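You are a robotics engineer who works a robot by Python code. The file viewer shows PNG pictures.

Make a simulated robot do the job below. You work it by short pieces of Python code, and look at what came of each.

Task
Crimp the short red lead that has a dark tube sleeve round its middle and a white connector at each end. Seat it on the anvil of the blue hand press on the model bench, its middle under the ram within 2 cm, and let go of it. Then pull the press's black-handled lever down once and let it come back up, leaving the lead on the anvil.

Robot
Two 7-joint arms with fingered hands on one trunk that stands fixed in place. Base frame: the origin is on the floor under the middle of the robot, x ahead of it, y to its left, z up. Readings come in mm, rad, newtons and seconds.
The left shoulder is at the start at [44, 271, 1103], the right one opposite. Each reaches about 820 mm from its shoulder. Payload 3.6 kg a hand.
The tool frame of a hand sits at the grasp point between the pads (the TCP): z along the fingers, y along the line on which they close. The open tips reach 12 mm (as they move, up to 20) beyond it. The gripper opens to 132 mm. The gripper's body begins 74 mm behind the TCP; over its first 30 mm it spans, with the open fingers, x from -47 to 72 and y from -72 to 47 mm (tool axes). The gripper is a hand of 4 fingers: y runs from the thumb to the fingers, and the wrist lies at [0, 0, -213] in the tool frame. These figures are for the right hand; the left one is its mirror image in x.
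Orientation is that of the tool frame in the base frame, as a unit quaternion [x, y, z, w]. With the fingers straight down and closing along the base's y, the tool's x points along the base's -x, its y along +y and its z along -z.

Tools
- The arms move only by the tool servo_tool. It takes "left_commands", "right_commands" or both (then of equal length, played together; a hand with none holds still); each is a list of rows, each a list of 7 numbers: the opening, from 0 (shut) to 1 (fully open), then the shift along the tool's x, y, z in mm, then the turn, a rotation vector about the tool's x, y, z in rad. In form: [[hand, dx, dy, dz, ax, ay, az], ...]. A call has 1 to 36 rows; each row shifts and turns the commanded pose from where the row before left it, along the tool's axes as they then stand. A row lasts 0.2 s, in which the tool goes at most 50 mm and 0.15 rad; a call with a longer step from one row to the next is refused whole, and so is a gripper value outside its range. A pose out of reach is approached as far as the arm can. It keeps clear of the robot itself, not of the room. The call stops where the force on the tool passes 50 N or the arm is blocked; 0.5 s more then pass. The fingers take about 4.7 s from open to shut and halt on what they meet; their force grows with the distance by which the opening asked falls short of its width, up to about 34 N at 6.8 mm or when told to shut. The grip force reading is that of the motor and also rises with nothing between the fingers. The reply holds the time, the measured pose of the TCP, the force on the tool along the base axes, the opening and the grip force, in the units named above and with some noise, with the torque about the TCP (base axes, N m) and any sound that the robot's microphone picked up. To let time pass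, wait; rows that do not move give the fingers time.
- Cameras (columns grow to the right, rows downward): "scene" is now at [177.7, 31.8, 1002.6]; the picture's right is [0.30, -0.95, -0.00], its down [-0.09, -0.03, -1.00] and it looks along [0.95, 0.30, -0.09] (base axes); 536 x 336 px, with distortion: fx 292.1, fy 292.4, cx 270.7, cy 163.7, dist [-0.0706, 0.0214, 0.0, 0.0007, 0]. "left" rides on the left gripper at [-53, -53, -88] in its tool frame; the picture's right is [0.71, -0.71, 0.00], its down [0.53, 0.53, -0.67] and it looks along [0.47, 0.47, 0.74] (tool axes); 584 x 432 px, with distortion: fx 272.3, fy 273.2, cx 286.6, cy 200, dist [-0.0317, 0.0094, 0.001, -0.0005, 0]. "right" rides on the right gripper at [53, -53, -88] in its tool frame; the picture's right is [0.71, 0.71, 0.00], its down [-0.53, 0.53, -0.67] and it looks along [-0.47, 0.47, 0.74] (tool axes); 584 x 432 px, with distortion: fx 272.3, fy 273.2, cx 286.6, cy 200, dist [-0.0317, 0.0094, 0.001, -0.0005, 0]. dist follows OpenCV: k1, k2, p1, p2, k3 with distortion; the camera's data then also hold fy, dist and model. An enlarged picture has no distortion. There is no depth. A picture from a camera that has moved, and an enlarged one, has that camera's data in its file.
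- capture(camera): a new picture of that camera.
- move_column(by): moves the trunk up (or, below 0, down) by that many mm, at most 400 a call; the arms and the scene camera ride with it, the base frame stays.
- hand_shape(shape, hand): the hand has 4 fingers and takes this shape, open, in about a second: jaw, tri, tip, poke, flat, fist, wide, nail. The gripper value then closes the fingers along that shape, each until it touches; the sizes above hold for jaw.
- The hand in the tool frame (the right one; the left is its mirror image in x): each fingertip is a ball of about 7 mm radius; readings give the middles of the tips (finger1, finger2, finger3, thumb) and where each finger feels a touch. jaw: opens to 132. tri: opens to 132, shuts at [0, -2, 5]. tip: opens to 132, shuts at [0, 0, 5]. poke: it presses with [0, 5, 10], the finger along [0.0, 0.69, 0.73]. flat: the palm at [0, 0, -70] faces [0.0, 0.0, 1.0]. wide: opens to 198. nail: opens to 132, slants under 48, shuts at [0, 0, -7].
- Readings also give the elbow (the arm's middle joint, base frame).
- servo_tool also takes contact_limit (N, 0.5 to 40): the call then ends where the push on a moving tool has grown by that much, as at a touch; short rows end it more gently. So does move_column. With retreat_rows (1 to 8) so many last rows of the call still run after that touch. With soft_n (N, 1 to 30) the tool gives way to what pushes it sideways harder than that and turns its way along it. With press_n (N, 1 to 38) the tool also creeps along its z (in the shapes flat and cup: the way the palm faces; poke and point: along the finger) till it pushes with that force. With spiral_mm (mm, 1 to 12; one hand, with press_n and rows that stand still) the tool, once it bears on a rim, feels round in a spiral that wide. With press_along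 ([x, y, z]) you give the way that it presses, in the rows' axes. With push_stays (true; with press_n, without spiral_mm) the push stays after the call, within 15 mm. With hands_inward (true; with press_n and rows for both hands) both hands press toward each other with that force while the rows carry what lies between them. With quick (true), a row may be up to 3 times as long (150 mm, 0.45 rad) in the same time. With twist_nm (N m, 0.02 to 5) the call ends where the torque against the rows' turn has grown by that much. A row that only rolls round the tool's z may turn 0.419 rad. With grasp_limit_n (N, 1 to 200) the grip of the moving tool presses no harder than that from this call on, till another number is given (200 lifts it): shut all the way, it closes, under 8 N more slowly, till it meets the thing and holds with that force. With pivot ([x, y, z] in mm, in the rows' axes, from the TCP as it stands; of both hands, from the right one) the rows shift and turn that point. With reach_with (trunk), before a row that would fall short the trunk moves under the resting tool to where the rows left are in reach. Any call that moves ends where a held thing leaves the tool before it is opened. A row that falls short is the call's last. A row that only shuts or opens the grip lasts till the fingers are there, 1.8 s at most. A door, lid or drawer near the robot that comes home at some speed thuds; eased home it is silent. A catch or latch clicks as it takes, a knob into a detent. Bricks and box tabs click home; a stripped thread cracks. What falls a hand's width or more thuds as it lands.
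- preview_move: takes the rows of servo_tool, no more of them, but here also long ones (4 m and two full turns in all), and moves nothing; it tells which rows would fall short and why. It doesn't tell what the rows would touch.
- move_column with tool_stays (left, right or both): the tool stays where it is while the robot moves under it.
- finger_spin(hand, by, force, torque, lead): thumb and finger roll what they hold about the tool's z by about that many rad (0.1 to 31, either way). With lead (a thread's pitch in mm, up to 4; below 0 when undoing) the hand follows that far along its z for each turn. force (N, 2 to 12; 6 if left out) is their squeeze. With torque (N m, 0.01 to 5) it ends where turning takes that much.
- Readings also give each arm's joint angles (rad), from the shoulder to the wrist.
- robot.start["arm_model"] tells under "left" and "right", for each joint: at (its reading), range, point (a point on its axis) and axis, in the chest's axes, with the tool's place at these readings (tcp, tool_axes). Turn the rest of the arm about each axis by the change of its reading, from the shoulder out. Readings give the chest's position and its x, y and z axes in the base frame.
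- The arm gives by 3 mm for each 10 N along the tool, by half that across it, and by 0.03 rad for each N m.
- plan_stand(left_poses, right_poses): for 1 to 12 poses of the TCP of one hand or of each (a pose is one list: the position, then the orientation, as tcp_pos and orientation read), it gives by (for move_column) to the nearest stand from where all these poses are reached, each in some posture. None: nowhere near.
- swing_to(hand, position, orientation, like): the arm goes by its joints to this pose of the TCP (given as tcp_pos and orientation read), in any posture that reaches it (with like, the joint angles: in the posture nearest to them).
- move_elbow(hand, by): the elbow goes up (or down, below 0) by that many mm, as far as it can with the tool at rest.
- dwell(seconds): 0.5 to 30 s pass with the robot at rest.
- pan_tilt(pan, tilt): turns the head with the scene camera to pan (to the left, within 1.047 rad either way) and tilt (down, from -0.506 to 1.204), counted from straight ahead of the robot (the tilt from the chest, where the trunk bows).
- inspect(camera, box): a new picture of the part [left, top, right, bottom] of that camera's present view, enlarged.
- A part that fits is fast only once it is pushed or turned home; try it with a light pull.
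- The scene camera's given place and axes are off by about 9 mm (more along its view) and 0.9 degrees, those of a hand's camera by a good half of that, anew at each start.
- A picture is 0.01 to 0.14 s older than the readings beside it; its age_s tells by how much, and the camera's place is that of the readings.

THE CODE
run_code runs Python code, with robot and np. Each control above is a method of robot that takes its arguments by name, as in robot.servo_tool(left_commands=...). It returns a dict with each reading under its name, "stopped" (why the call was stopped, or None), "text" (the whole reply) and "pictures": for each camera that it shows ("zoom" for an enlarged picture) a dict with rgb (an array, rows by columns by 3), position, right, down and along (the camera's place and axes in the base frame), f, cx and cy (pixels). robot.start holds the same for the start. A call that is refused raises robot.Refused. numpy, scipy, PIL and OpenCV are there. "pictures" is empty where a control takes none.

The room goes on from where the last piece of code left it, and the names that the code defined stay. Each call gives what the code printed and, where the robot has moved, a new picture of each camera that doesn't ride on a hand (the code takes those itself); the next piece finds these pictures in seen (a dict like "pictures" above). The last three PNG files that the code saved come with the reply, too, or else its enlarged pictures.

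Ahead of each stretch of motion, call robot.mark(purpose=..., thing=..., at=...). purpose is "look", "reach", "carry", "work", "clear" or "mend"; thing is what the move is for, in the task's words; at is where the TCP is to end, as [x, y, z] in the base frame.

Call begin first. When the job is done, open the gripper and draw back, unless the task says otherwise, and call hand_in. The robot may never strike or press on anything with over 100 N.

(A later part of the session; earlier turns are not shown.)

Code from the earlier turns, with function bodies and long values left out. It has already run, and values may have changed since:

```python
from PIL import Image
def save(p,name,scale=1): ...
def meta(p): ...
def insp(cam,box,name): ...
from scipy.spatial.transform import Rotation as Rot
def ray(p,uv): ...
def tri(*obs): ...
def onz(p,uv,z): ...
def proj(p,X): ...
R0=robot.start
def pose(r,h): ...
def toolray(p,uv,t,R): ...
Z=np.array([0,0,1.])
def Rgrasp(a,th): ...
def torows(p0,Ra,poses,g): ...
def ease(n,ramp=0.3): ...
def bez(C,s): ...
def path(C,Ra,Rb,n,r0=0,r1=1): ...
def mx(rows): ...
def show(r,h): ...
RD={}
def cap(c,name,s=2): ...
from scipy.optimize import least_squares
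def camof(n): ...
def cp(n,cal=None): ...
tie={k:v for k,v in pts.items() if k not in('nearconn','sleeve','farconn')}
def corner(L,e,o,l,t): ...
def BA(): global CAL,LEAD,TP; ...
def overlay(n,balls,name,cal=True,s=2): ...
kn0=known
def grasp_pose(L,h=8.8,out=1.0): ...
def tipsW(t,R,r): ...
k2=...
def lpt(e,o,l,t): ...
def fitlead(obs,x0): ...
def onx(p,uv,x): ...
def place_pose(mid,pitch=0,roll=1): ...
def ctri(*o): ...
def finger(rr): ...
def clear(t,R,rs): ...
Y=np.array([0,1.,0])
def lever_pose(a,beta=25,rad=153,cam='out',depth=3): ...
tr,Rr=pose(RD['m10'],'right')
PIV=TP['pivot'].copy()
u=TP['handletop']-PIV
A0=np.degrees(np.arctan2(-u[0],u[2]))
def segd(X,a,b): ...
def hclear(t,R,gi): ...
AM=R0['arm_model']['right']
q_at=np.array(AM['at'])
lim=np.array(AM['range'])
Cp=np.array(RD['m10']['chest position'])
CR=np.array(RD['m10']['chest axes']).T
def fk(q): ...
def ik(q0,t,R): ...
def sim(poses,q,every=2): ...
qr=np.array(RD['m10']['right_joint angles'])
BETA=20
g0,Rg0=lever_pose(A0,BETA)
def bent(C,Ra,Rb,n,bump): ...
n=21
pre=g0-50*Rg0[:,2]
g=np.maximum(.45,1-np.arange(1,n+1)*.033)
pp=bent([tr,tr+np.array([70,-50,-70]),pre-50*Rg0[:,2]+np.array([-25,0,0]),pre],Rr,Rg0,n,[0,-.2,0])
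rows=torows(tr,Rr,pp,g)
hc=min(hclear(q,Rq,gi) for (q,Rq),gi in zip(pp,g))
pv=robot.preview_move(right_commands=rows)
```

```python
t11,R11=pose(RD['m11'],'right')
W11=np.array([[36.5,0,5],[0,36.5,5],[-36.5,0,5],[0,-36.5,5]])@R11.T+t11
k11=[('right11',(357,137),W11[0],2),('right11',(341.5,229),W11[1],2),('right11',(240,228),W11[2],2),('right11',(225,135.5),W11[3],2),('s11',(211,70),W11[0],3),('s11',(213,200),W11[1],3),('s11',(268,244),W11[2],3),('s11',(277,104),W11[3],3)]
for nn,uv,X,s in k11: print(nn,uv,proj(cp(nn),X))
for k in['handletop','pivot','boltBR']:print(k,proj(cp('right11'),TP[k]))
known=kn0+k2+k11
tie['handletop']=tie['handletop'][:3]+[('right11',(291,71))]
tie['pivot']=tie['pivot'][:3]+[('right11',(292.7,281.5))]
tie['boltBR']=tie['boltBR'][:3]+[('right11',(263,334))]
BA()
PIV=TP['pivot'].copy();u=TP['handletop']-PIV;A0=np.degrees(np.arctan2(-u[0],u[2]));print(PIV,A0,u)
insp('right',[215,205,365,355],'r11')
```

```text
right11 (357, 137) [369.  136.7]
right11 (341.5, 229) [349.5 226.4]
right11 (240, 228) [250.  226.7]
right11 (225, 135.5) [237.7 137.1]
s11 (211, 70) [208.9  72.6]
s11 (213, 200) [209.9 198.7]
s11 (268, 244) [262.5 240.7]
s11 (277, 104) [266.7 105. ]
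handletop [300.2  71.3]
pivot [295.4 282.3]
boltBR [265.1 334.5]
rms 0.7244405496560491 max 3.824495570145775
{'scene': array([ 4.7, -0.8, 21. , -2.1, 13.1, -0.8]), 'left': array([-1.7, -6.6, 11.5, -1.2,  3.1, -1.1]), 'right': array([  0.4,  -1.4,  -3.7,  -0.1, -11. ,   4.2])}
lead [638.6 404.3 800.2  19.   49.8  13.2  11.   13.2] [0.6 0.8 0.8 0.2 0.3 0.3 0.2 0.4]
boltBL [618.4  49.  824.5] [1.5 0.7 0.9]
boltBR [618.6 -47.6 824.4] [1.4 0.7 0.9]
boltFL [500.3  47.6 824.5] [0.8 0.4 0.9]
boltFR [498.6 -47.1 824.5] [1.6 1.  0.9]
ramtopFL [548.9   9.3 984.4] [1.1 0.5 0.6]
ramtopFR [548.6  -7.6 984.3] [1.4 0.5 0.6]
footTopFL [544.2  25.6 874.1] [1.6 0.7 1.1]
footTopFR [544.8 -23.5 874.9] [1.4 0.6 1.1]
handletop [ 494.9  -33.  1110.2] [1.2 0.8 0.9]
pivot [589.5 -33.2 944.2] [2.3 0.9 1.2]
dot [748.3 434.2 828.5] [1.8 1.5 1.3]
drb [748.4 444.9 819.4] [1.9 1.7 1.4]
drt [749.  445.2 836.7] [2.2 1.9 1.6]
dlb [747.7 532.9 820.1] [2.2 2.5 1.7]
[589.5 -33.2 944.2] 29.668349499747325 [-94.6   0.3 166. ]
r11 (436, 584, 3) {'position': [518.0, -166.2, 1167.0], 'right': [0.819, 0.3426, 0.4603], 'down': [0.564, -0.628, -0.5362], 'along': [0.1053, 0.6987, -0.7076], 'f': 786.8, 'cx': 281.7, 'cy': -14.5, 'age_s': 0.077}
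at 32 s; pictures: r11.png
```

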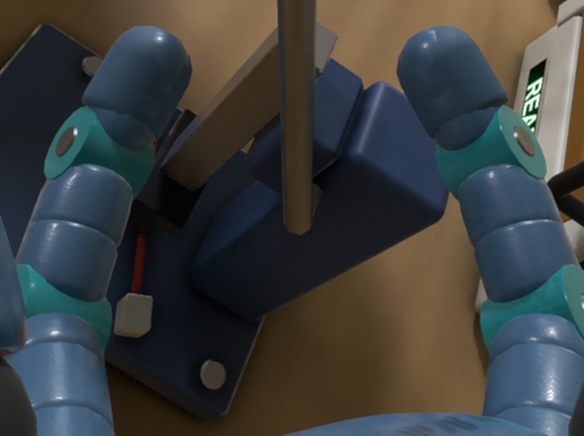

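```python
PIV=np.array([589.0,-33.1,945.0])
g0,Rg0=lever_pose(A0,BETA,depth=2)
pp=path([t11,g0],R11,Rg0,7)
rows=torows(t11,R11,pp,[.45,.45,.45,.42,.39,.36,.33])
robot.mark(purpose='reach',thing="press's black-handled lever",at=g0.tolist())
r=robot.servo_tool(right_commands=rows+[[0,0,0,0,0,0,0]],grasp_limit_n=25);show(r,'right');RD['m12']=r;print(g0)
t12,R12=pose(r,'right')
cap('right','right12');insp('scene',[100,0,280,120],'s12')
```

```text
stopped None {'tcp_pos': [514.2, -31.7, 1077.0], 'orientation': [-0.535, -0.546, -0.301, 0.571], 'wrist_force': [-1.7, 5.3, 0.0], 'moment': [0.02, -0.03, -0.02], 'gripper_width': 25.2, 'grasp_force': 24.9, 'shape': 'jaw', 'fingertips': [[16.7, 0.5, 4.3], [-0.2, 16.9, 4.6], [-16.0, 0.0, 3.8], [0.4, -16.0, 3.6]], 'touch': [[14.9, -2.3, 3.1], [-1.8, 15.2, 2.8], [-13.9, 2.2, 2.9], [2.2, -14.4, 0.6]], 'joint angles': [1.279, 0.649, -0.684, 1.223, 2.461, -1.295, 0.712], 'elbow': [342.6, -384.3, 1025.8], "right joints allow a turn about the tool's z of": [2.443, -3.84]} {'t': 35.7, 'trunk travel left (down, up)': [-345.0, 331.0], 'chest position': [15.2, 0.1, 1066.2], 'head pan, tilt': [-0.351, 0.099]}
[ 513.9  -35.  1078.3]
s12 (332, 536, 3) {'position': [176.5, -35.4, 1002.3], 'right': [-0.3434, -0.9392, 0.0009], 'down': [-0.0945, 0.0335, -0.995], 'along': [0.9344, -0.3418, -0.1002], 'f': 764.8, 'cx': 488.6, 'cy': 446.1, 'age_s': 0.077}
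at 36 s; pictures: scene, right12.png, s12.png
```

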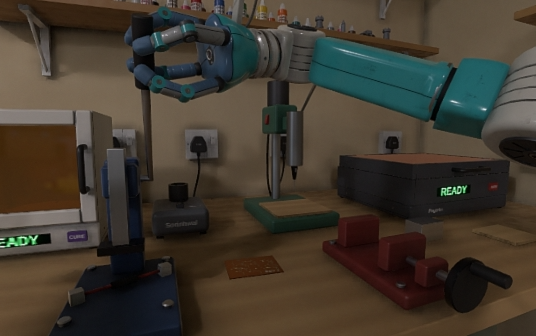

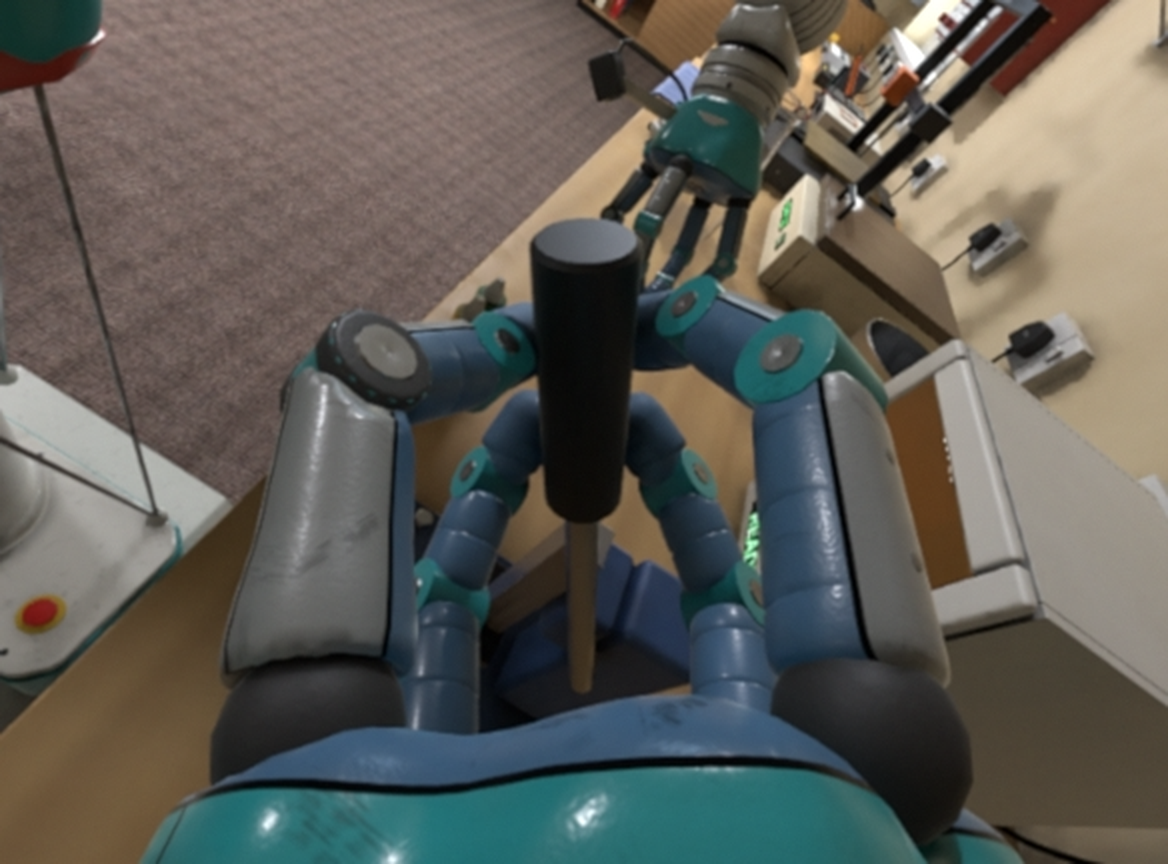

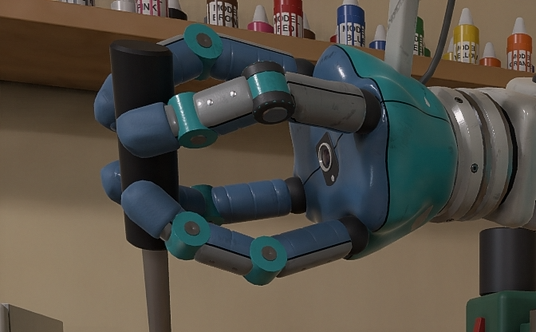

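```python
def arcposes(t,R,degs,shift=np.zeros(3)):
    o=[]
    for d in degs:
        Q=Rot.from_rotvec(-Y*np.radians(d)).as_matrix();o.append((PIV+Q@(t-PIV)+shift*d/degs[-1],Q@R))
    return o
def lev(r):
    t,R=pose(r,'right');v=t-PIV;a=np.arctan2(-v[0],v[2]);u=np.array([-np.sin(a),0,np.cos(a)]);tg=np.array([-np.cos(a),0,-np.sin(a)])
    F=np.array(r.get('right_mean force',r['right_wrist_force']));print('angle %.1f radius %.1f y %.1f F tang %.1f rad %.1f y %.1f'%(np.degrees(a),np.hypot(v[0],v[2]),t[1],F@tg,F@u,F[1]));return np.degrees(a)
a12=lev(RD['m12'])
pp=arcposes(t12,R12,45*ease(12),np.array([0,1.,0]))
rows=torows(t12,R12,pp,0);print(mx(rows))
robot.mark(purpose='work',thing="press's black-handled lever",at=arcposes(t12,R12,[70])[0][0].tolist())
r=robot.servo_tool(right_commands=rows);show(r,'right');RD['m13']=r;lev(r)
t13,R13=pose(r,'right')
cap('right','right13');insp('scene',[40,150,220,320],'s13')
```

```text
angle 29.5 radius 151.7 y -31.7 F tang 1.5 rad 0.8 y 5.3
(np.float64(12.6), np.float64(0.083), 12)
stopped None {'tcp_pos': [443.9, -31.6, 989.6], 'orientation': [0.381, 0.72, 0.483, -0.321], 'wrist_force': [0.0, 6.0, 3.8], 'moment': [0.01, 0.3, -0.1], 'gripper_width': 24.9, 'grasp_force': 25.0, 'shape': 'jaw', 'fingertips': [[17.7, 0.1, 3.7], [-0.2, 16.9, 4.6], [-16.0, 0.0, 3.8], [-0.3, -14.5, 4.0]], 'touch': [[16.1, -1.8, 3.2], [-2.1, 14.6, 2.7], [-13.6, 2.3, 3.1], [2.1, -13.2, 2.9]], 'joint angles': [0.984, 0.801, -0.66, 1.824, 2.053, -0.951, 0.284], 'elbow': [291.6, -450.5, 966.3], "right joints allow a turn about the tool's z of": [3.316, -3.316]} {'t': 38.6, 'trunk travel left (down, up)': [-345.0, 331.0], 'chest position': [15.1, 0.3, 1066.4], 'head pan, tilt': [-0.351, 0.099]}
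angle 72.9 radius 151.8 y -31.6 F tang -3.6 rad 1.1 y 6.0
s13 (332, 536, 3) {'position': [176.5, -35.2, 1002.6], 'right': [-0.3434, -0.9392, 0.0011], 'down': [-0.0944, 0.0334, -0.995], 'along': [0.9344, -0.3418, -0.1001], 'f': 542.3, 'cx': 540.8, 'cy': 26.3, 'age_s': 0.091}
at 39 s; pictures: scene, right13.png, s13.png
```

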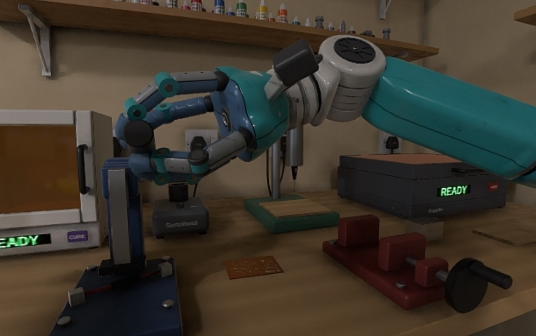

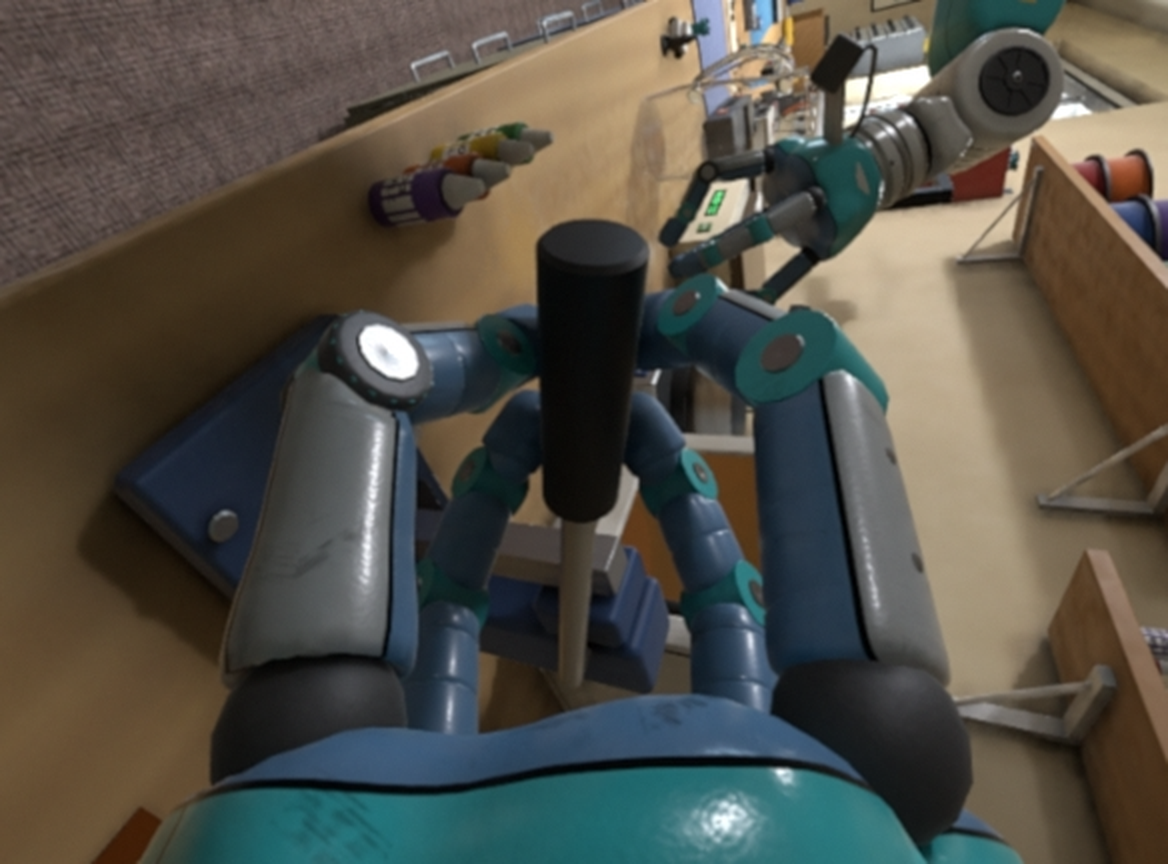

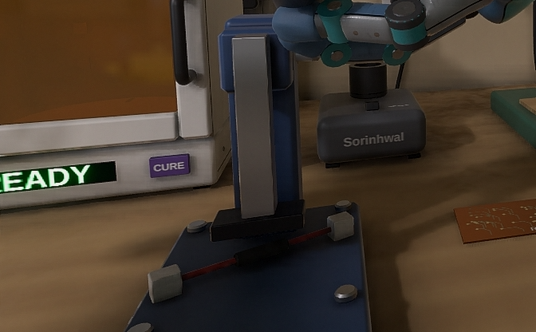

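```python
print('ram top',onx(cp('s13'),(233,39),548.9),'foot bottom',onx(cp('s13'),(211,242),544.3),onx(cp('s13'),(304,229),544.8))
def ony(p,uv,y):
    o,d=ray(p,uv);return o+d*(y-o[1])/d[1]
print('vise',[onz(cp('scene10'),uv,800) for uv in[(407,309),(323,252)]],'wheel top',ony(cp('scene10'),(468,258),-335),'crank',ony(cp('scene10'),(508,282),-335),'jaw top',ony(cp('scene10'),(400,235),-335))
q=np.array(RD['m13']['right_joint angles'])
sim(arcposes(t13,R13,np.arange(5,46,5)),q,1)
print(robot.preview_move(right_commands=torows(t13,R13,arcposes(t13,R13,np.arange(5,46,5)),0))['text'])
```

```text
ram top [548.9   8.8 961.4] foot bottom [544.3  25.1 843.5] [544.8 -24.6 842.6]
vise [array([ 429.1, -307.1,  800. ]), array([ 611.2, -302.7,  800. ])] wheel top [ 382.  -335.   876.8] crank [ 343.3 -335.   869.5] jaw top [ 474.5 -335.   871.1]
0  0.95  0.80 -0.67  1.85  2.00 -0.92  0.22 err 0.0 elbow [ 286.7 -450.6  959.9] wrist [ 454.5 -231.8 1047.9]
1  0.91  0.80 -0.67  1.88  1.95 -0.88  0.15 err 0.0 elbow [ 280.2 -453.8  952. ] wrist [ 446.  -231.8 1035.8]
2  0.88  0.80 -0.68  1.91  1.89 -0.85  0.08 err 0.0 elbow [ 273.8 -456.2  943.9] wrist [ 438.7 -231.8 1023. ]
3  0.85  0.80 -0.69  1.92  1.84 -0.82  0.01 err 0.0 elbow [ 267.4 -457.8  935.6] wrist [ 432.4 -231.8 1009.6]
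4  0.81  0.79 -0.69  1.93  1.80 -0.79 -0.07 err 0.0 elbow [ 261.  -458.5  927.1] wrist [ 427.4 -231.8  995.7]
5  0.78  0.78 -0.70  1.93  1.76 -0.76 -0.16 err 0.0 elbow [ 254.8 -458.3  918.3] wrist [ 423.6 -231.8  981.4]
6  0.75  0.77 -0.71  1.93  1.72 -0.73 -0.25 err 0.0 elbow [ 248.8 -457.2  909.5] wrist [ 421.1 -231.8  966.9]
7  0.72  0.75 -0.71  1.91  1.70 -0.70 -0.36 err 0.0 elbow [ 243.  -455.1  900.5] wrist [ 419.8 -231.8  952.2]
8  0.69  0.73 -0.71  1.89  1.68 -0.67 -0.47 err 0.0 elbow [ 237.6 -451.9  891.5] wrist [ 419.8 -231.8  937.4]
every row is in reach
right fingertips at the last pose, as now bent (base frame): [[440.0, -28.0, 874.0], [461.0, -28.0, 886.0], [472.0, -36.0, 867.0], [452.0, -36.0, 856.0]]
at 39 s; pictures: scene
```

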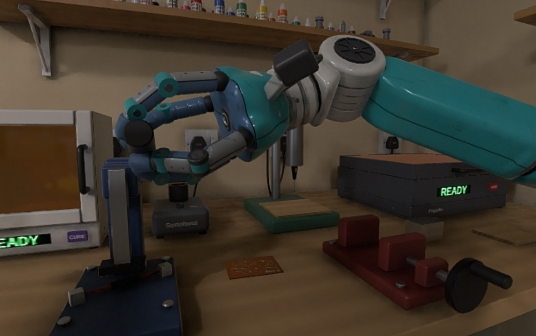

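```python
degs=np.r_[np.arange(1.8,18.1,1.8),np.arange(19,31.1,1.0)]
pp=arcposes(t13,R13,degs,np.array([0,1.,0]))
rows=torows(t13,R13,pp,0);print(mx(rows))
r=robot.servo_tool(right_commands=rows,contact_limit=12);show(r,'right');RD['m14']=r;lev(r)
t14,R14=pose(r,'right')
cap('right','right14');insp('scene',[40,150,220,320],'s14');insp('scene',[55,240,185,320],'s14b')
```

```text
(np.float64(4.8), np.float64(0.031), 23)
stopped stopped in row 18 (right hand): the force on the tool changed by as much as was asked; the commanded pose now lies on the row's line, as far along as the tool got {'tcp_pos': [435.5, -20.5, 931.0], 'orientation': [0.271, 0.767, 0.558, -0.164], 'wrist_force': [-1.6, 21.2, 5.0], 'moment': [-0.15, 0.15, -0.06], 'gripper_width': 18.8, 'grasp_force': 25.5, 'shape': 'jaw', 'fingertips': [[9.4, 0.5, -0.7], [0.6, 7.4, -0.5], [-5.1, 0.2, -1.2], [-0.3, -6.0, -0.1]], 'touch': [[13.3, -2.5, -5.2], [-2.1, 7.3, -3.2], None, None], 'joint angles': [0.836, 0.787, -0.709, 1.946, 1.791, -0.763, -0.026], 'elbow': [263.8, -457.8, 928.7], "right joints allow a turn about the tool's z of": [3.84, -2.967]} {'t': 42.7, 'trunk travel left (down, up)': [-345.0, 331.0], 'chest position': [14.2, 1.8, 1068.2], 'head pan, tilt': [-0.351, 0.099], 'heard': 'thud', 'stopped in row 18 (right hand)': "the force on the tool changed by as much as was asked; the commanded pose now lies on the row's line, as far along as the tool got"}
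angle 95.2 radius 154.1 y -20.5 F tang -5.1 rad 1.1 y 21.2
s14 (332, 536, 3) {'position': [176.1, -34.0, 1002.8], 'right': [-0.3434, -0.9392, 0.0023], 'down': [-0.094, 0.0319, -0.9951], 'along': [0.9345, -0.3419, -0.0993], 'f': 542.3, 'cx': 540.8, 'cy': 26.3, 'age_s': 0.081}
s14b (332, 536, 3) {'position': [176.1, -34.0, 1002.8], 'right': [-0.3434, -0.9392, 0.0023], 'down': [-0.094, 0.0319, -0.9951], 'along': [0.9345, -0.3419, -0.0993], 'f': 1114.8, 'cx': 866.0, 'cy': -294.2, 'age_s': 0.081}
at 43 s; pictures: scene, right14.png, s14.png, s14b.png
```

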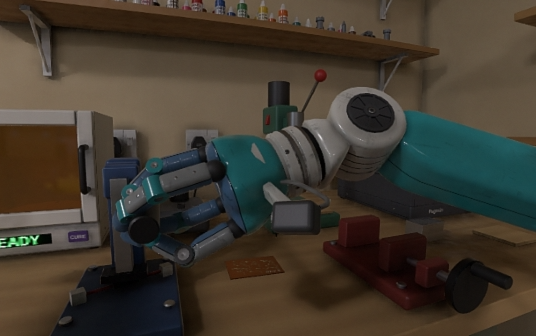

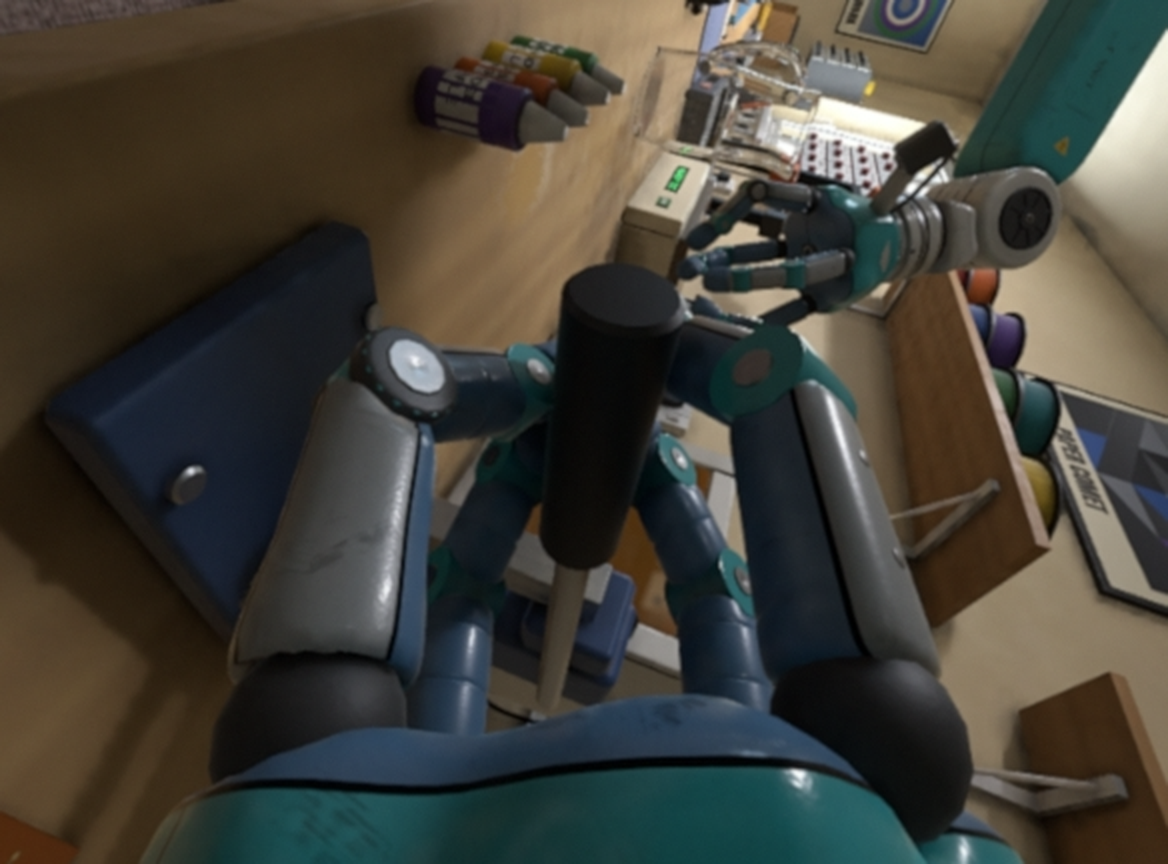

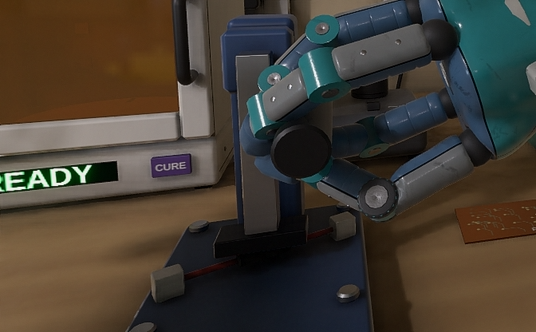

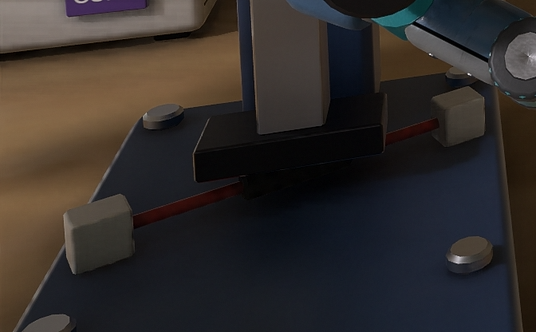

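```python
print('ram top',onx(cp('s14'),(237,57),548.9),'foot bottom',onx(cp('s14b'),(196,182),544.3),onx(cp('s14b'),(383,153),544.8))
print('foot top',onx(cp('s14b'),(193,154),544.3),onx(cp('s14b'),(383,125),544.8))
h=ony(cp('s14'),(301,151),-33);o,d=ray(cp('s14'),(301,151));h=onx(cp('s14'),(301,151),399);print(h,np.degrees(np.arctan2(PIV[0]-h[0],h[2]-PIV[2])))
print('conn',onz(cp('s14b'),(99,233),827),onz(cp('s14b'),(459,115),827))
print('before',onz(cp('s13'),(165,283),827),onz(cp('s13'),(341,226),827))
p=insp('scene',[90,255,160,300],'s14c')
Image.fromarray((255*(p['rgb']/255.)**.5).astype(np.uint8)).resize((1072,664)).save('s14c.png')
print(r['text'][-400:])
```

```text
ram top [548.9   8.4 951. ] foot bottom [544.3  24.6 833.6] [544.8 -24.3 833.1]
foot top [544.3  25.  842. ] [544.8 -24.6 841.8]
[399.  -32.8 937.7] 92.20262920920014
conn [537.   46.7 827. ] [576.1 -46.1 827. ]
before [537.1  46.9 827. ] [575.1 -45.9 827. ]
s14c (332, 536, 3) {'position': [176.1, -34.0, 1002.8], 'right': [-0.3434, -0.9392, 0.0023], 'down': [-0.094, 0.0319, -0.9951], 'along': [0.9345, -0.3419, -0.0993], 'f': 1989.4, 'cx': 1291.2, 'cy': -631.9, 'age_s': 0.081}
ol's z of: [3.84, -2.967]
trunk travel left (down, up): [-345.0, 331.0]
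chest position: [14.2, 1.8, 1068.2]
chest axes: [[0.9978, -0.0001, -0.066], [0.0, 1.0, -0.0022], [0.066, 0.0022, 0.9978]]
head pan, tilt: [-0.351, 0.099]
heard: thud
stopped in row 18 (right hand): the force on the tool changed by as much as was asked; the commanded pose now lies on the row's line, as far along as the tool got
at 43 s; pictures: s14c.png
```

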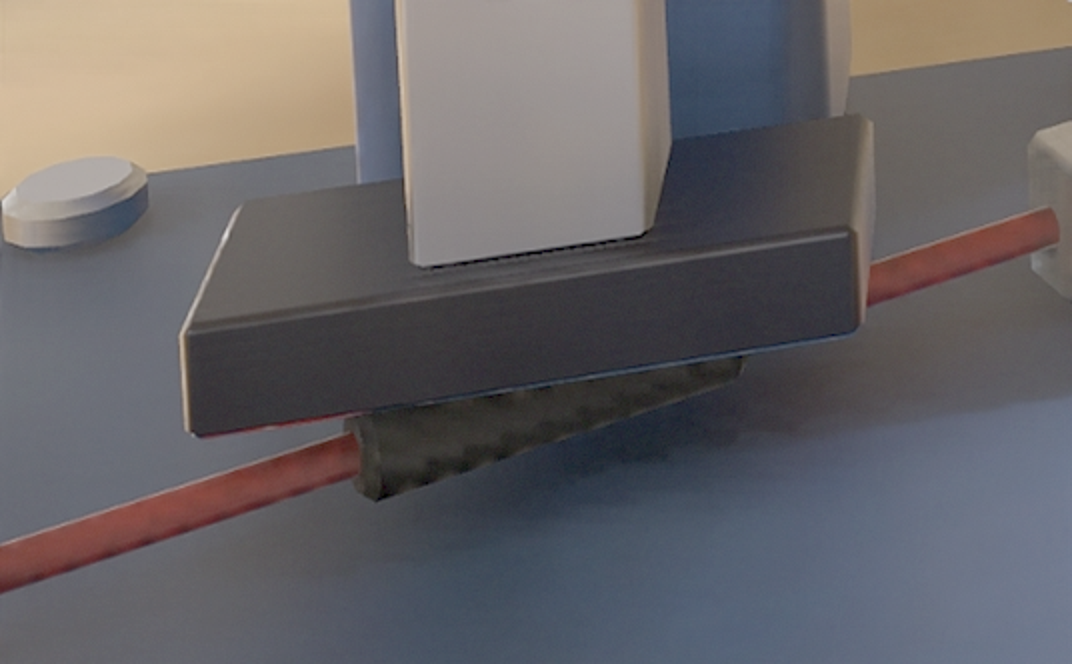

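```python
pp=arcposes(t14,R14,np.array([.4,.8,1.2,1.5]),np.array([0,7.,0]))
rows=torows(t14,R14,pp,0)+[[0]*7]*3
r=robot.servo_tool(right_commands=rows);show(r,'right');RD['m15']=r;lev(r)
t15,R15=pose(r,'right')
insp('scene',[40,150,220,320],'s15');insp('scene',[55,240,185,320],'s15b')
```

```text
stopped None {'tcp_pos': [436.3, -21.0, 928.2], 'orientation': [0.265, 0.77, 0.56, -0.152], 'wrist_force': [-4.1, 10.0, 5.0], 'mean force': [-4.02, 8.83, 5.11], 'moment': [-0.1, 0.15, -0.08], 'gripper_width': 16.1, 'grasp_force': 24.9, 'shape': 'jaw', 'fingertips': [[7.6, 0.1, 0.5], [0.2, 5.6, 0.5], [-4.8, 0.8, -0.2], [-0.3, -6.0, -0.1]], 'touch': [[20.4, -3.2, -12.2], None, None, None], 'joint angles': [0.833, 0.782, -0.717, 1.95, 1.761, -0.75, -0.033], 'elbow': [265.5, -453.6, 929.8], "right joints allow a turn about the tool's z of": [3.84, -2.967]} {'t': 44.3, 'trunk travel left (down, up)': [-345.0, 331.0], 'chest position': [13.1, 1.9, 1067.2], 'head pan, tilt': [-0.351, 0.099]}
angle 96.3 radius 153.6 y -21.0 F tang -5.5 rad 3.4 y 8.8
s15 (332, 536, 3) {'position': [175.8, -35.0, 1002.8], 'right': [-0.3434, -0.9392, 0.001], 'down': [-0.0937, 0.0332, -0.9951], 'along': [0.9345, -0.3418, -0.0993], 'f': 542.3, 'cx': 540.8, 'cy': 26.3, 'age_s': 0.089}
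s15b (332, 536, 3) {'position': [175.8, -35.0, 1002.8], 'right': [-0.3434, -0.9392, 0.001], 'down': [-0.0937, 0.0332, -0.9951], 'along': [0.9345, -0.3418, -0.0993], 'f': 1114.8, 'cx': 866.0, 'cy': -294.2, 'age_s': 0.089}
at 44 s; pictures: scene, s15.png, s15b.png
```

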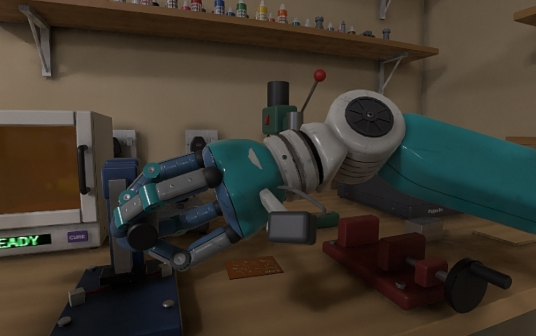

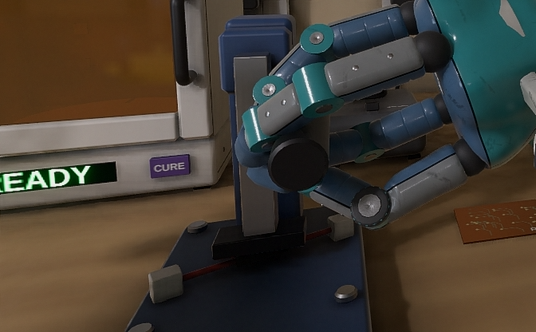

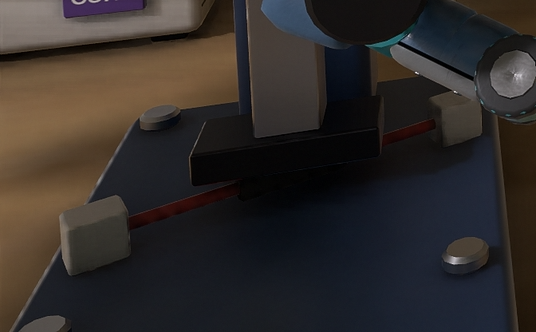

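```python
print('foot bottom',onx(cp('s15b'),(193,186),544.3))
pp=arcposes(t15,R15,np.arange(.6,9.1,.6),np.array([-1,2.,0]))
rows=torows(t15,R15,pp,0)
r=robot.servo_tool(right_commands=rows,contact_limit=10);show(r,'right');RD['m16']=r;lev(r)
t16,R16=pose(r,'right')
insp('scene',[40,150,220,320],'s16');insp('scene',[55,240,185,320],'s16b')
```

```text
foot bottom [544.3  24.7 832.6]
stopped stopped in row 6 (right hand): the force on the tool changed by as much as was asked; the commanded pose now lies on the row's line, as far along as the tool got {'tcp_pos': [436.7, -18.6, 927.4], 'orientation': [0.255, 0.77, 0.568, -0.138], 'wrist_force': [-0.5, 2.7, 4.9], 'moment': [-0.07, 0.17, -0.01], 'gripper_width': 16.1, 'grasp_force': 25.1, 'shape': 'jaw', 'fingertips': [[7.6, 0.1, 0.5], [-0.1, 5.9, -0.9], [-4.8, 0.8, -0.2], [-0.3, -6.0, -0.1]], 'touch': [[21.9, -3.5, -13.2], None, [-19.0, 5.3, -12.4], None], 'joint angles': [0.826, 0.777, -0.717, 1.955, 1.737, -0.737, -0.052], 'elbow': [263.8, -452.2, 927.6], "right joints allow a turn about the tool's z of": [3.84, -2.967]} {'t': 46.0, 'trunk travel left (down, up)': [-345.0, 331.0], 'chest position': [14.0, 0.3, 1067.7], 'head pan, tilt': [-0.351, 0.099], 'stopped in row 6 (right hand)': "the force on the tool changed by as much as was asked; the commanded pose now lies on the row's line, as far along as the tool got"}
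angle 96.6 radius 153.3 y -18.6 F tang -4.9 rad -0.1 y 2.7
s16 (332, 536, 3) {'position': [175.9, -35.6, 1002.7], 'right': [-0.3434, -0.9392, 0.0005], 'down': [-0.0938, 0.0338, -0.995], 'along': [0.9345, -0.3417, -0.0997], 'f': 542.3, 'cx': 540.8, 'cy': 26.3, 'age_s': 0.077}
s16b (332, 536, 3) {'position': [175.9, -35.6, 1002.7], 'right': [-0.3434, -0.9392, 0.0005], 'down': [-0.0938, 0.0338, -0.995], 'along': [0.9345, -0.3417, -0.0997], 'f': 1114.8, 'cx': 866.0, 'cy': -294.2, 'age_s': 0.077}
at 46 s; pictures: scene, s16.png, s16b.png
```

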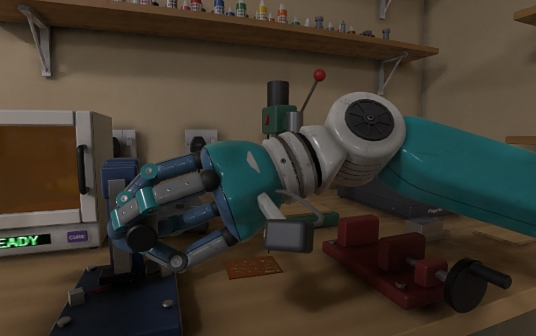

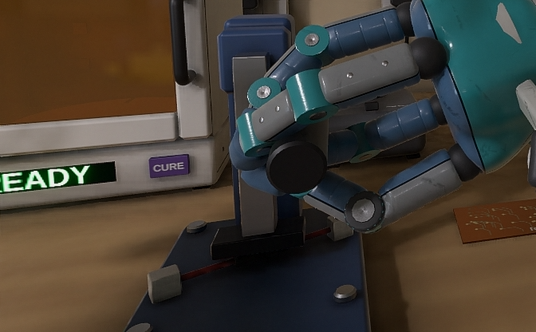

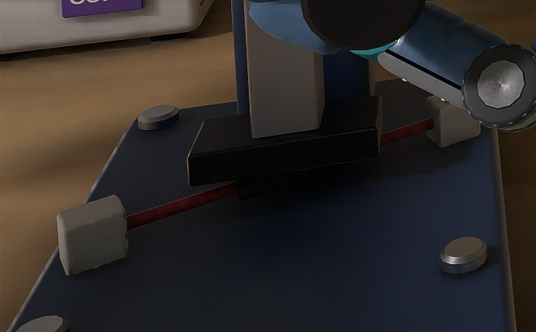

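```python
h=onx(cp('s16'),(297,166),399);aL=np.degrees(np.arctan2(PIV[0]-h[0],h[2]-PIV[2]));print(h,aL,'foot',onx(cp('s16b'),(191,186),544.3))
hc=PIV+153*np.array([-np.sin(np.radians(aL)),0,np.cos(np.radians(aL))]);print('handle in tool',R16.T@(hc-t16))
back=aL-A0-1.0
pp=arcposes(t16,R16,-back*ease(18,.35),np.array([0,1.,0]))
rows=torows(t16,R16,pp,0);print(mx(rows),back)
robot.mark(purpose='work',thing="press's black-handled lever",at=pp[-1][0].tolist())
r=robot.servo_tool(right_commands=rows);show(r,'right');RD['m17']=r;lev(r)
t17,R17=pose(r,'right')
hc=PIV+153*np.array([-np.sin(np.radians(A0)),0,np.cos(np.radians(A0))]);print('rest handle in tool',R17.T@(hc-t17))
cap('right','right17');insp('scene',[55,240,185,320],'s17b')
```

```text
[399.  -32.8 932.3] 93.82742273359676 foot [544.3  24.7 832.6]
handle in tool [  0.6   2.5 -16.1]
(np.float64(12.6), np.float64(0.082), 18) 63.15907323384944
stopped None {'tcp_pos': [505.0, -18.2, 1071.4], 'orientation': [0.516, 0.587, 0.35, -0.516], 'wrist_force': [1.0, 2.0, 2.5], 'moment': [-0.03, 0.08, 0.0], 'gripper_width': 16.1, 'grasp_force': 24.8, 'shape': 'jaw', 'fingertips': [[7.6, 0.1, 0.5], [-0.1, 5.9, -0.9], [-4.8, 0.8, -0.2], [-0.3, -6.0, -0.1]], 'touch': [[22.0, -4.4, -13.8], None, [-18.8, 5.1, -13.0], None], 'joint angles': [1.26, 0.656, -0.674, 1.337, 2.356, -1.206, 0.649], 'elbow': [341.2, -386.6, 1018.8], "right joints allow a turn about the tool's z of": [2.618, -3.84]} {'t': 49.8, 'trunk travel left (down, up)': [-345.0, 331.0], 'chest position': [15.5, -0.0, 1067.7], 'head pan, tilt': [-0.351, 0.099]}
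angle 33.6 radius 151.8 y -18.2 F tang -2.2 rad 1.5 y 2.0
rest handle in tool [  3.2   3.9 -17.5]
s17b (332, 536, 3) {'position': [176.8, -35.7, 1002.7], 'right': [-0.3434, -0.9392, 0.0007], 'down': [-0.0947, 0.0339, -0.9949], 'along': [0.9344, -0.3417, -0.1006], 'f': 1114.8, 'cx': 866.0, 'cy': -294.2, 'age_s': 0.095}
at 50 s; pictures: scene, right17.png, s17b.png
```

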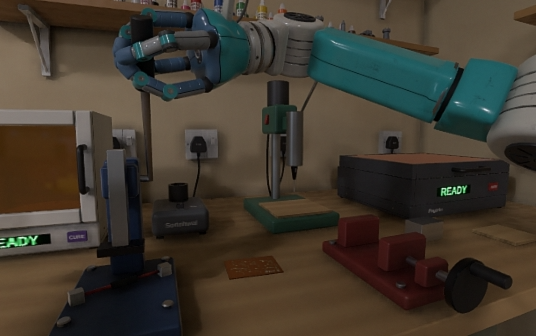

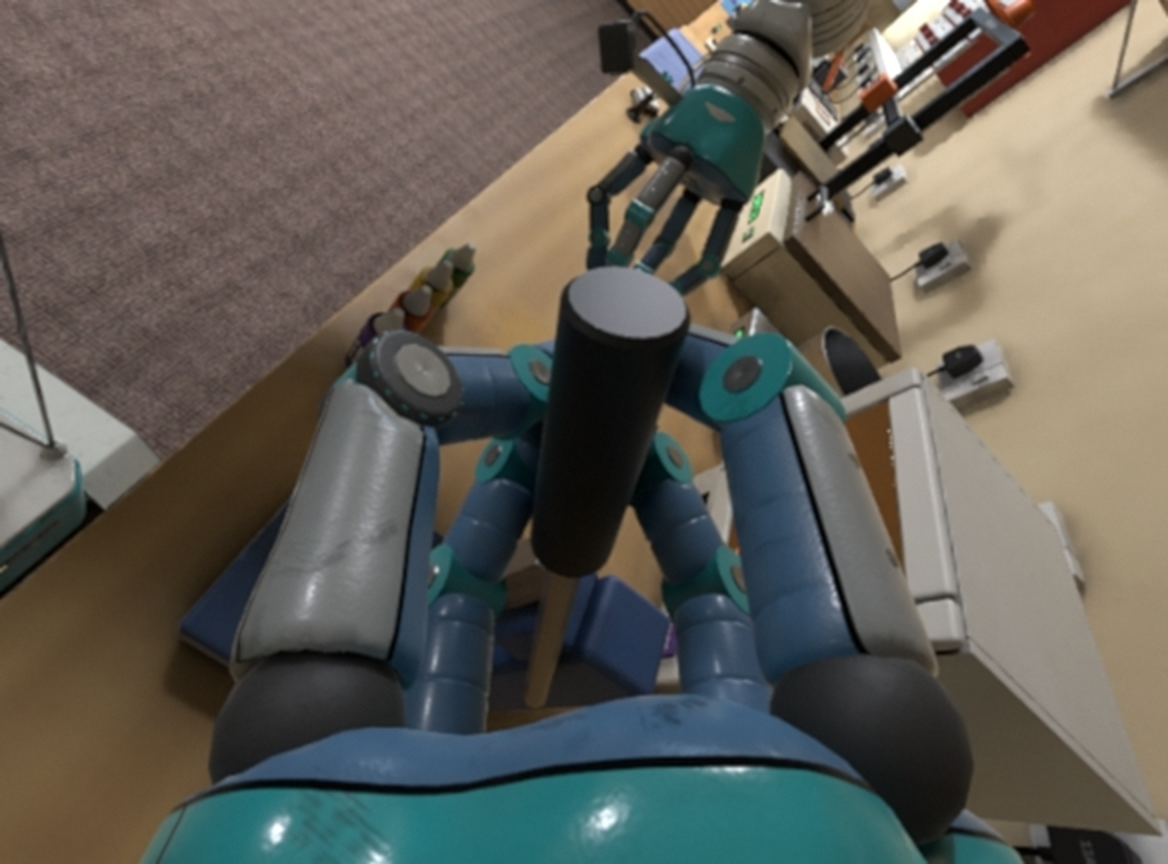

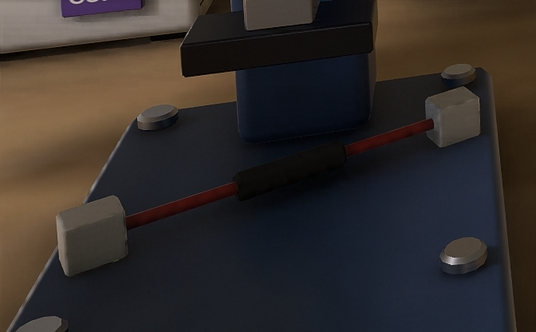

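```python
c0=t17+R17@np.array([3,3.5,0])
end=np.array([490,-175,1085.])
ret=path([c0,c0-85*R17[:,2],end],R17,R17,11)
pp=[(t17,R17),((t17+c0)/2,R17),(c0,R17)]+ret
g=[.36,.40,.44]+list(np.minimum(.85,.44+.04*np.arange(1,12)))
print(np.array([hclear(q,Rq,gi) for (q,Rq),gi in zip(pp,g)]))
rows=torows(t17,R17,pp,g);rows[0]=[.36,0,0,0,0,0,0];print(mx(rows))
pv=robot.preview_move(right_commands=rows);print(pv['text'])
if 'every row is in reach' in pv['text']:
    robot.mark(purpose='clear',thing="press's black-handled lever",at=end.tolist())
    r=robot.servo_tool(right_commands=rows);show(r,'right');RD['m18']=r
    cap('right','right18');insp('scene',[55,240,185,320],'s18b');insp('scene',[110,5,180,100],'s18h')
```

```text
[  1.4   4.4   7.4   7.8   6.9   7.5  17.6  32.1  47.9  64.1  80.4  95.4
 106.  109.8]
(np.float64(19.0), np.float64(0.0), 14)
every row is in reach
right fingertips at the last pose, as now bent (base frame): [[492.0, -173.0, 1090.0], [497.0, -174.0, 1082.0], [491.0, -176.0, 1078.0], [485.0, -177.0, 1084.0]]
stopped None {'tcp_pos': [489.7, -176.1, 1082.9], 'orientation': [0.515, 0.588, 0.351, -0.516], 'wrist_force': [0.0, -0.1, -0.7], 'moment': [0.0, 0.0, 0.03], 'gripper_width': 111.7, 'grasp_force': 0.1, 'shape': 'jaw', 'fingertips': [[62.1, -0.4, 5.2], [0.1, 61.8, 6.2], [-61.9, 0.6, 6.3], [-0.2, -63.3, 4.8]], 'joint angles': [1.105, 0.941, -0.511, 1.37, 2.51, -1.466, 0.583], 'elbow': [292.0, -473.4, 1023.7], "right joints allow a turn about the tool's z of": [2.618, -3.84]} {'t': 54.0, 'trunk travel left (down, up)': [-345.0, 331.0], 'chest position': [15.2, -0.3, 1067.7], 'head pan, tilt': [-0.351, 0.099]}
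s18b (332, 536, 3) {'position': [176.5, -36.0, 1002.7], 'right': [-0.3434, -0.9392, 0.0003], 'down': [-0.0944, 0.0342, -0.9949], 'along': [0.9344, -0.3417, -0.1005], 'f': 1114.8, 'cx': 866.0, 'cy': -294.2, 'age_s': 0.082}
s18h (332, 536, 3) {'position': [176.5, -36.0, 1002.7], 'right': [-0.3434, -0.9392, 0.0003], 'down': [-0.0944, 0.0342, -0.9949], 'along': [0.9344, -0.3417, -0.1005], 'f': 965.8, 'cx': 695.7, 'cy': 544.4, 'age_s': 0.082}
at 54 s; pictures: scene, right18.png, s18b.png, s18h.png
```

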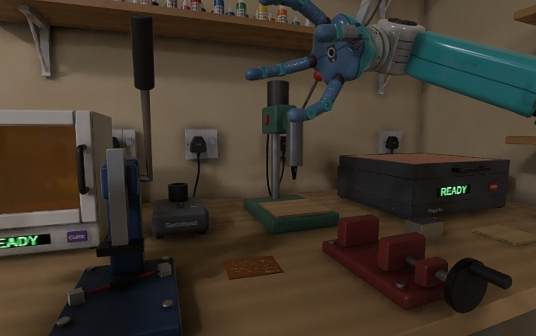

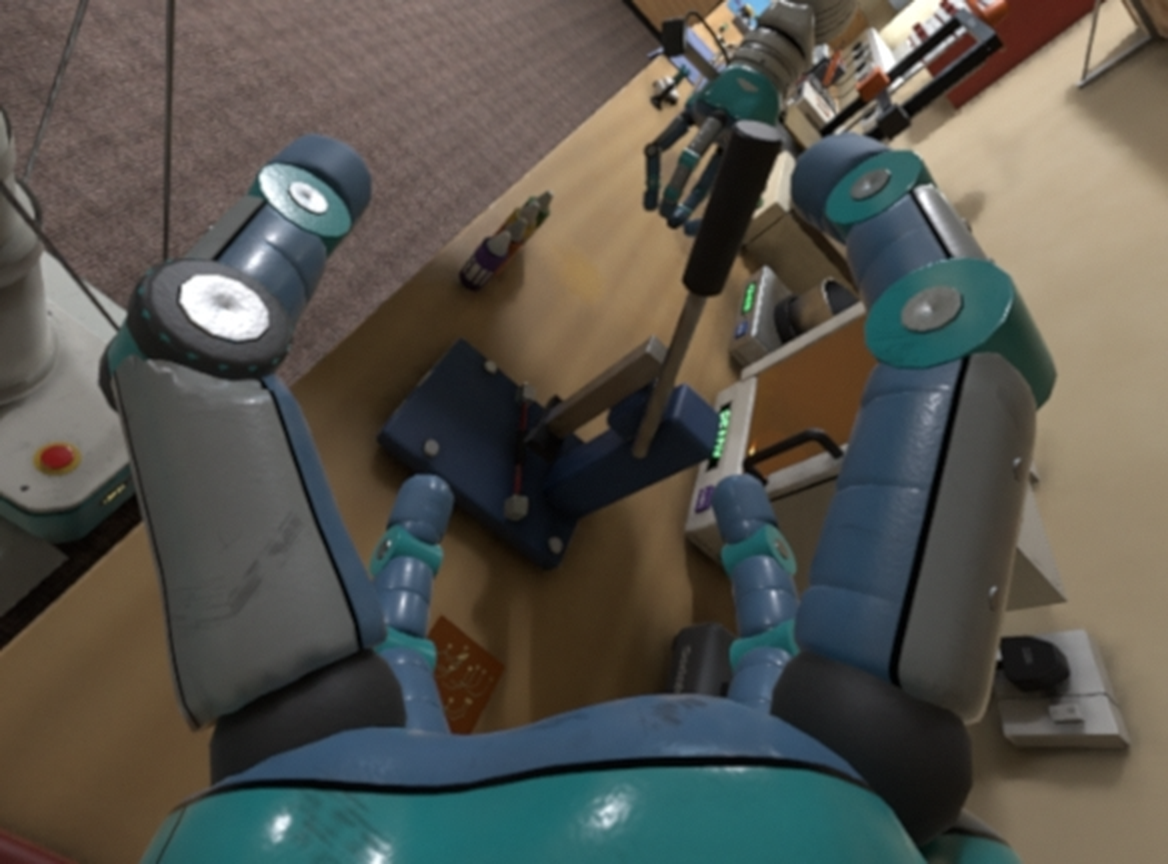

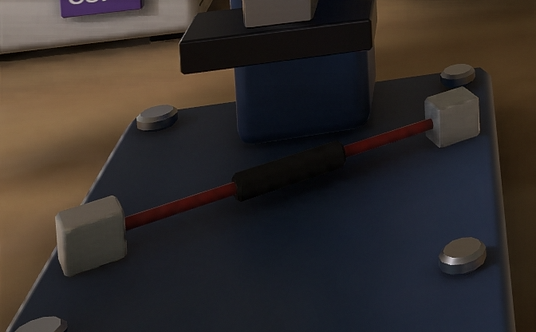

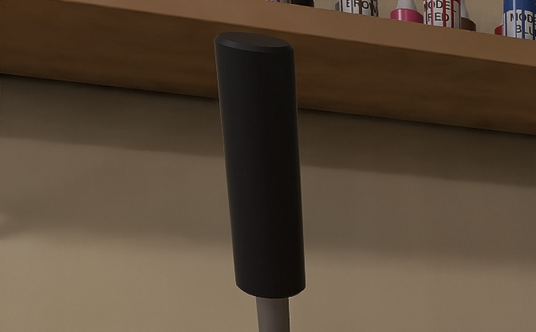

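```python
mid,e=ctri(('s18b',(290,171)),('r9',(229,176)),('s9',(302.5,227)))
ram=np.mean([onz(cp('r_head'),uv,874.5) for uv in[(316,51),(424,134),(385,177),(276,95)]],0)
print(mid,e,ram,'off',np.linalg.norm((mid-ram)[:2]),'now only',onz(cp('s18b'),(290,171),827))
p=insp('right',[215,165,315,290],'r18')
Image.fromarray((255*(p['rgb']/255.)**.6).astype(np.uint8)).save('r18.png')
```

```text
[556.5   0.6 826.5] [0.1 0.4 0.4] [556.6   1.1 874.5] off 0.4589534428467576 now only [555.3   0.5 827. ]
r18 (436, 584, 3) {'position': [462.7, -257.0, 1161.0], 'right': [0.7288, 0.331, 0.5993], 'down': [0.6401, -0.6402, -0.4248], 'along': [0.2431, 0.6932, -0.6785], 'f': 950.4, 'cx': 367.6, 'cy': 122.0, 'age_s': 0.081}
at 54 s; pictures: r18.png
```

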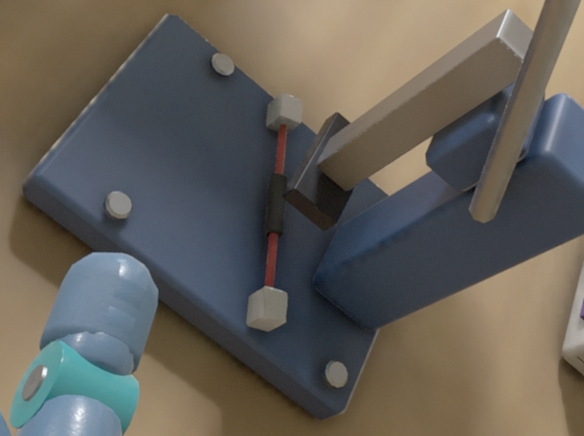

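Request:
hand_in()

```text
Handed in.
```

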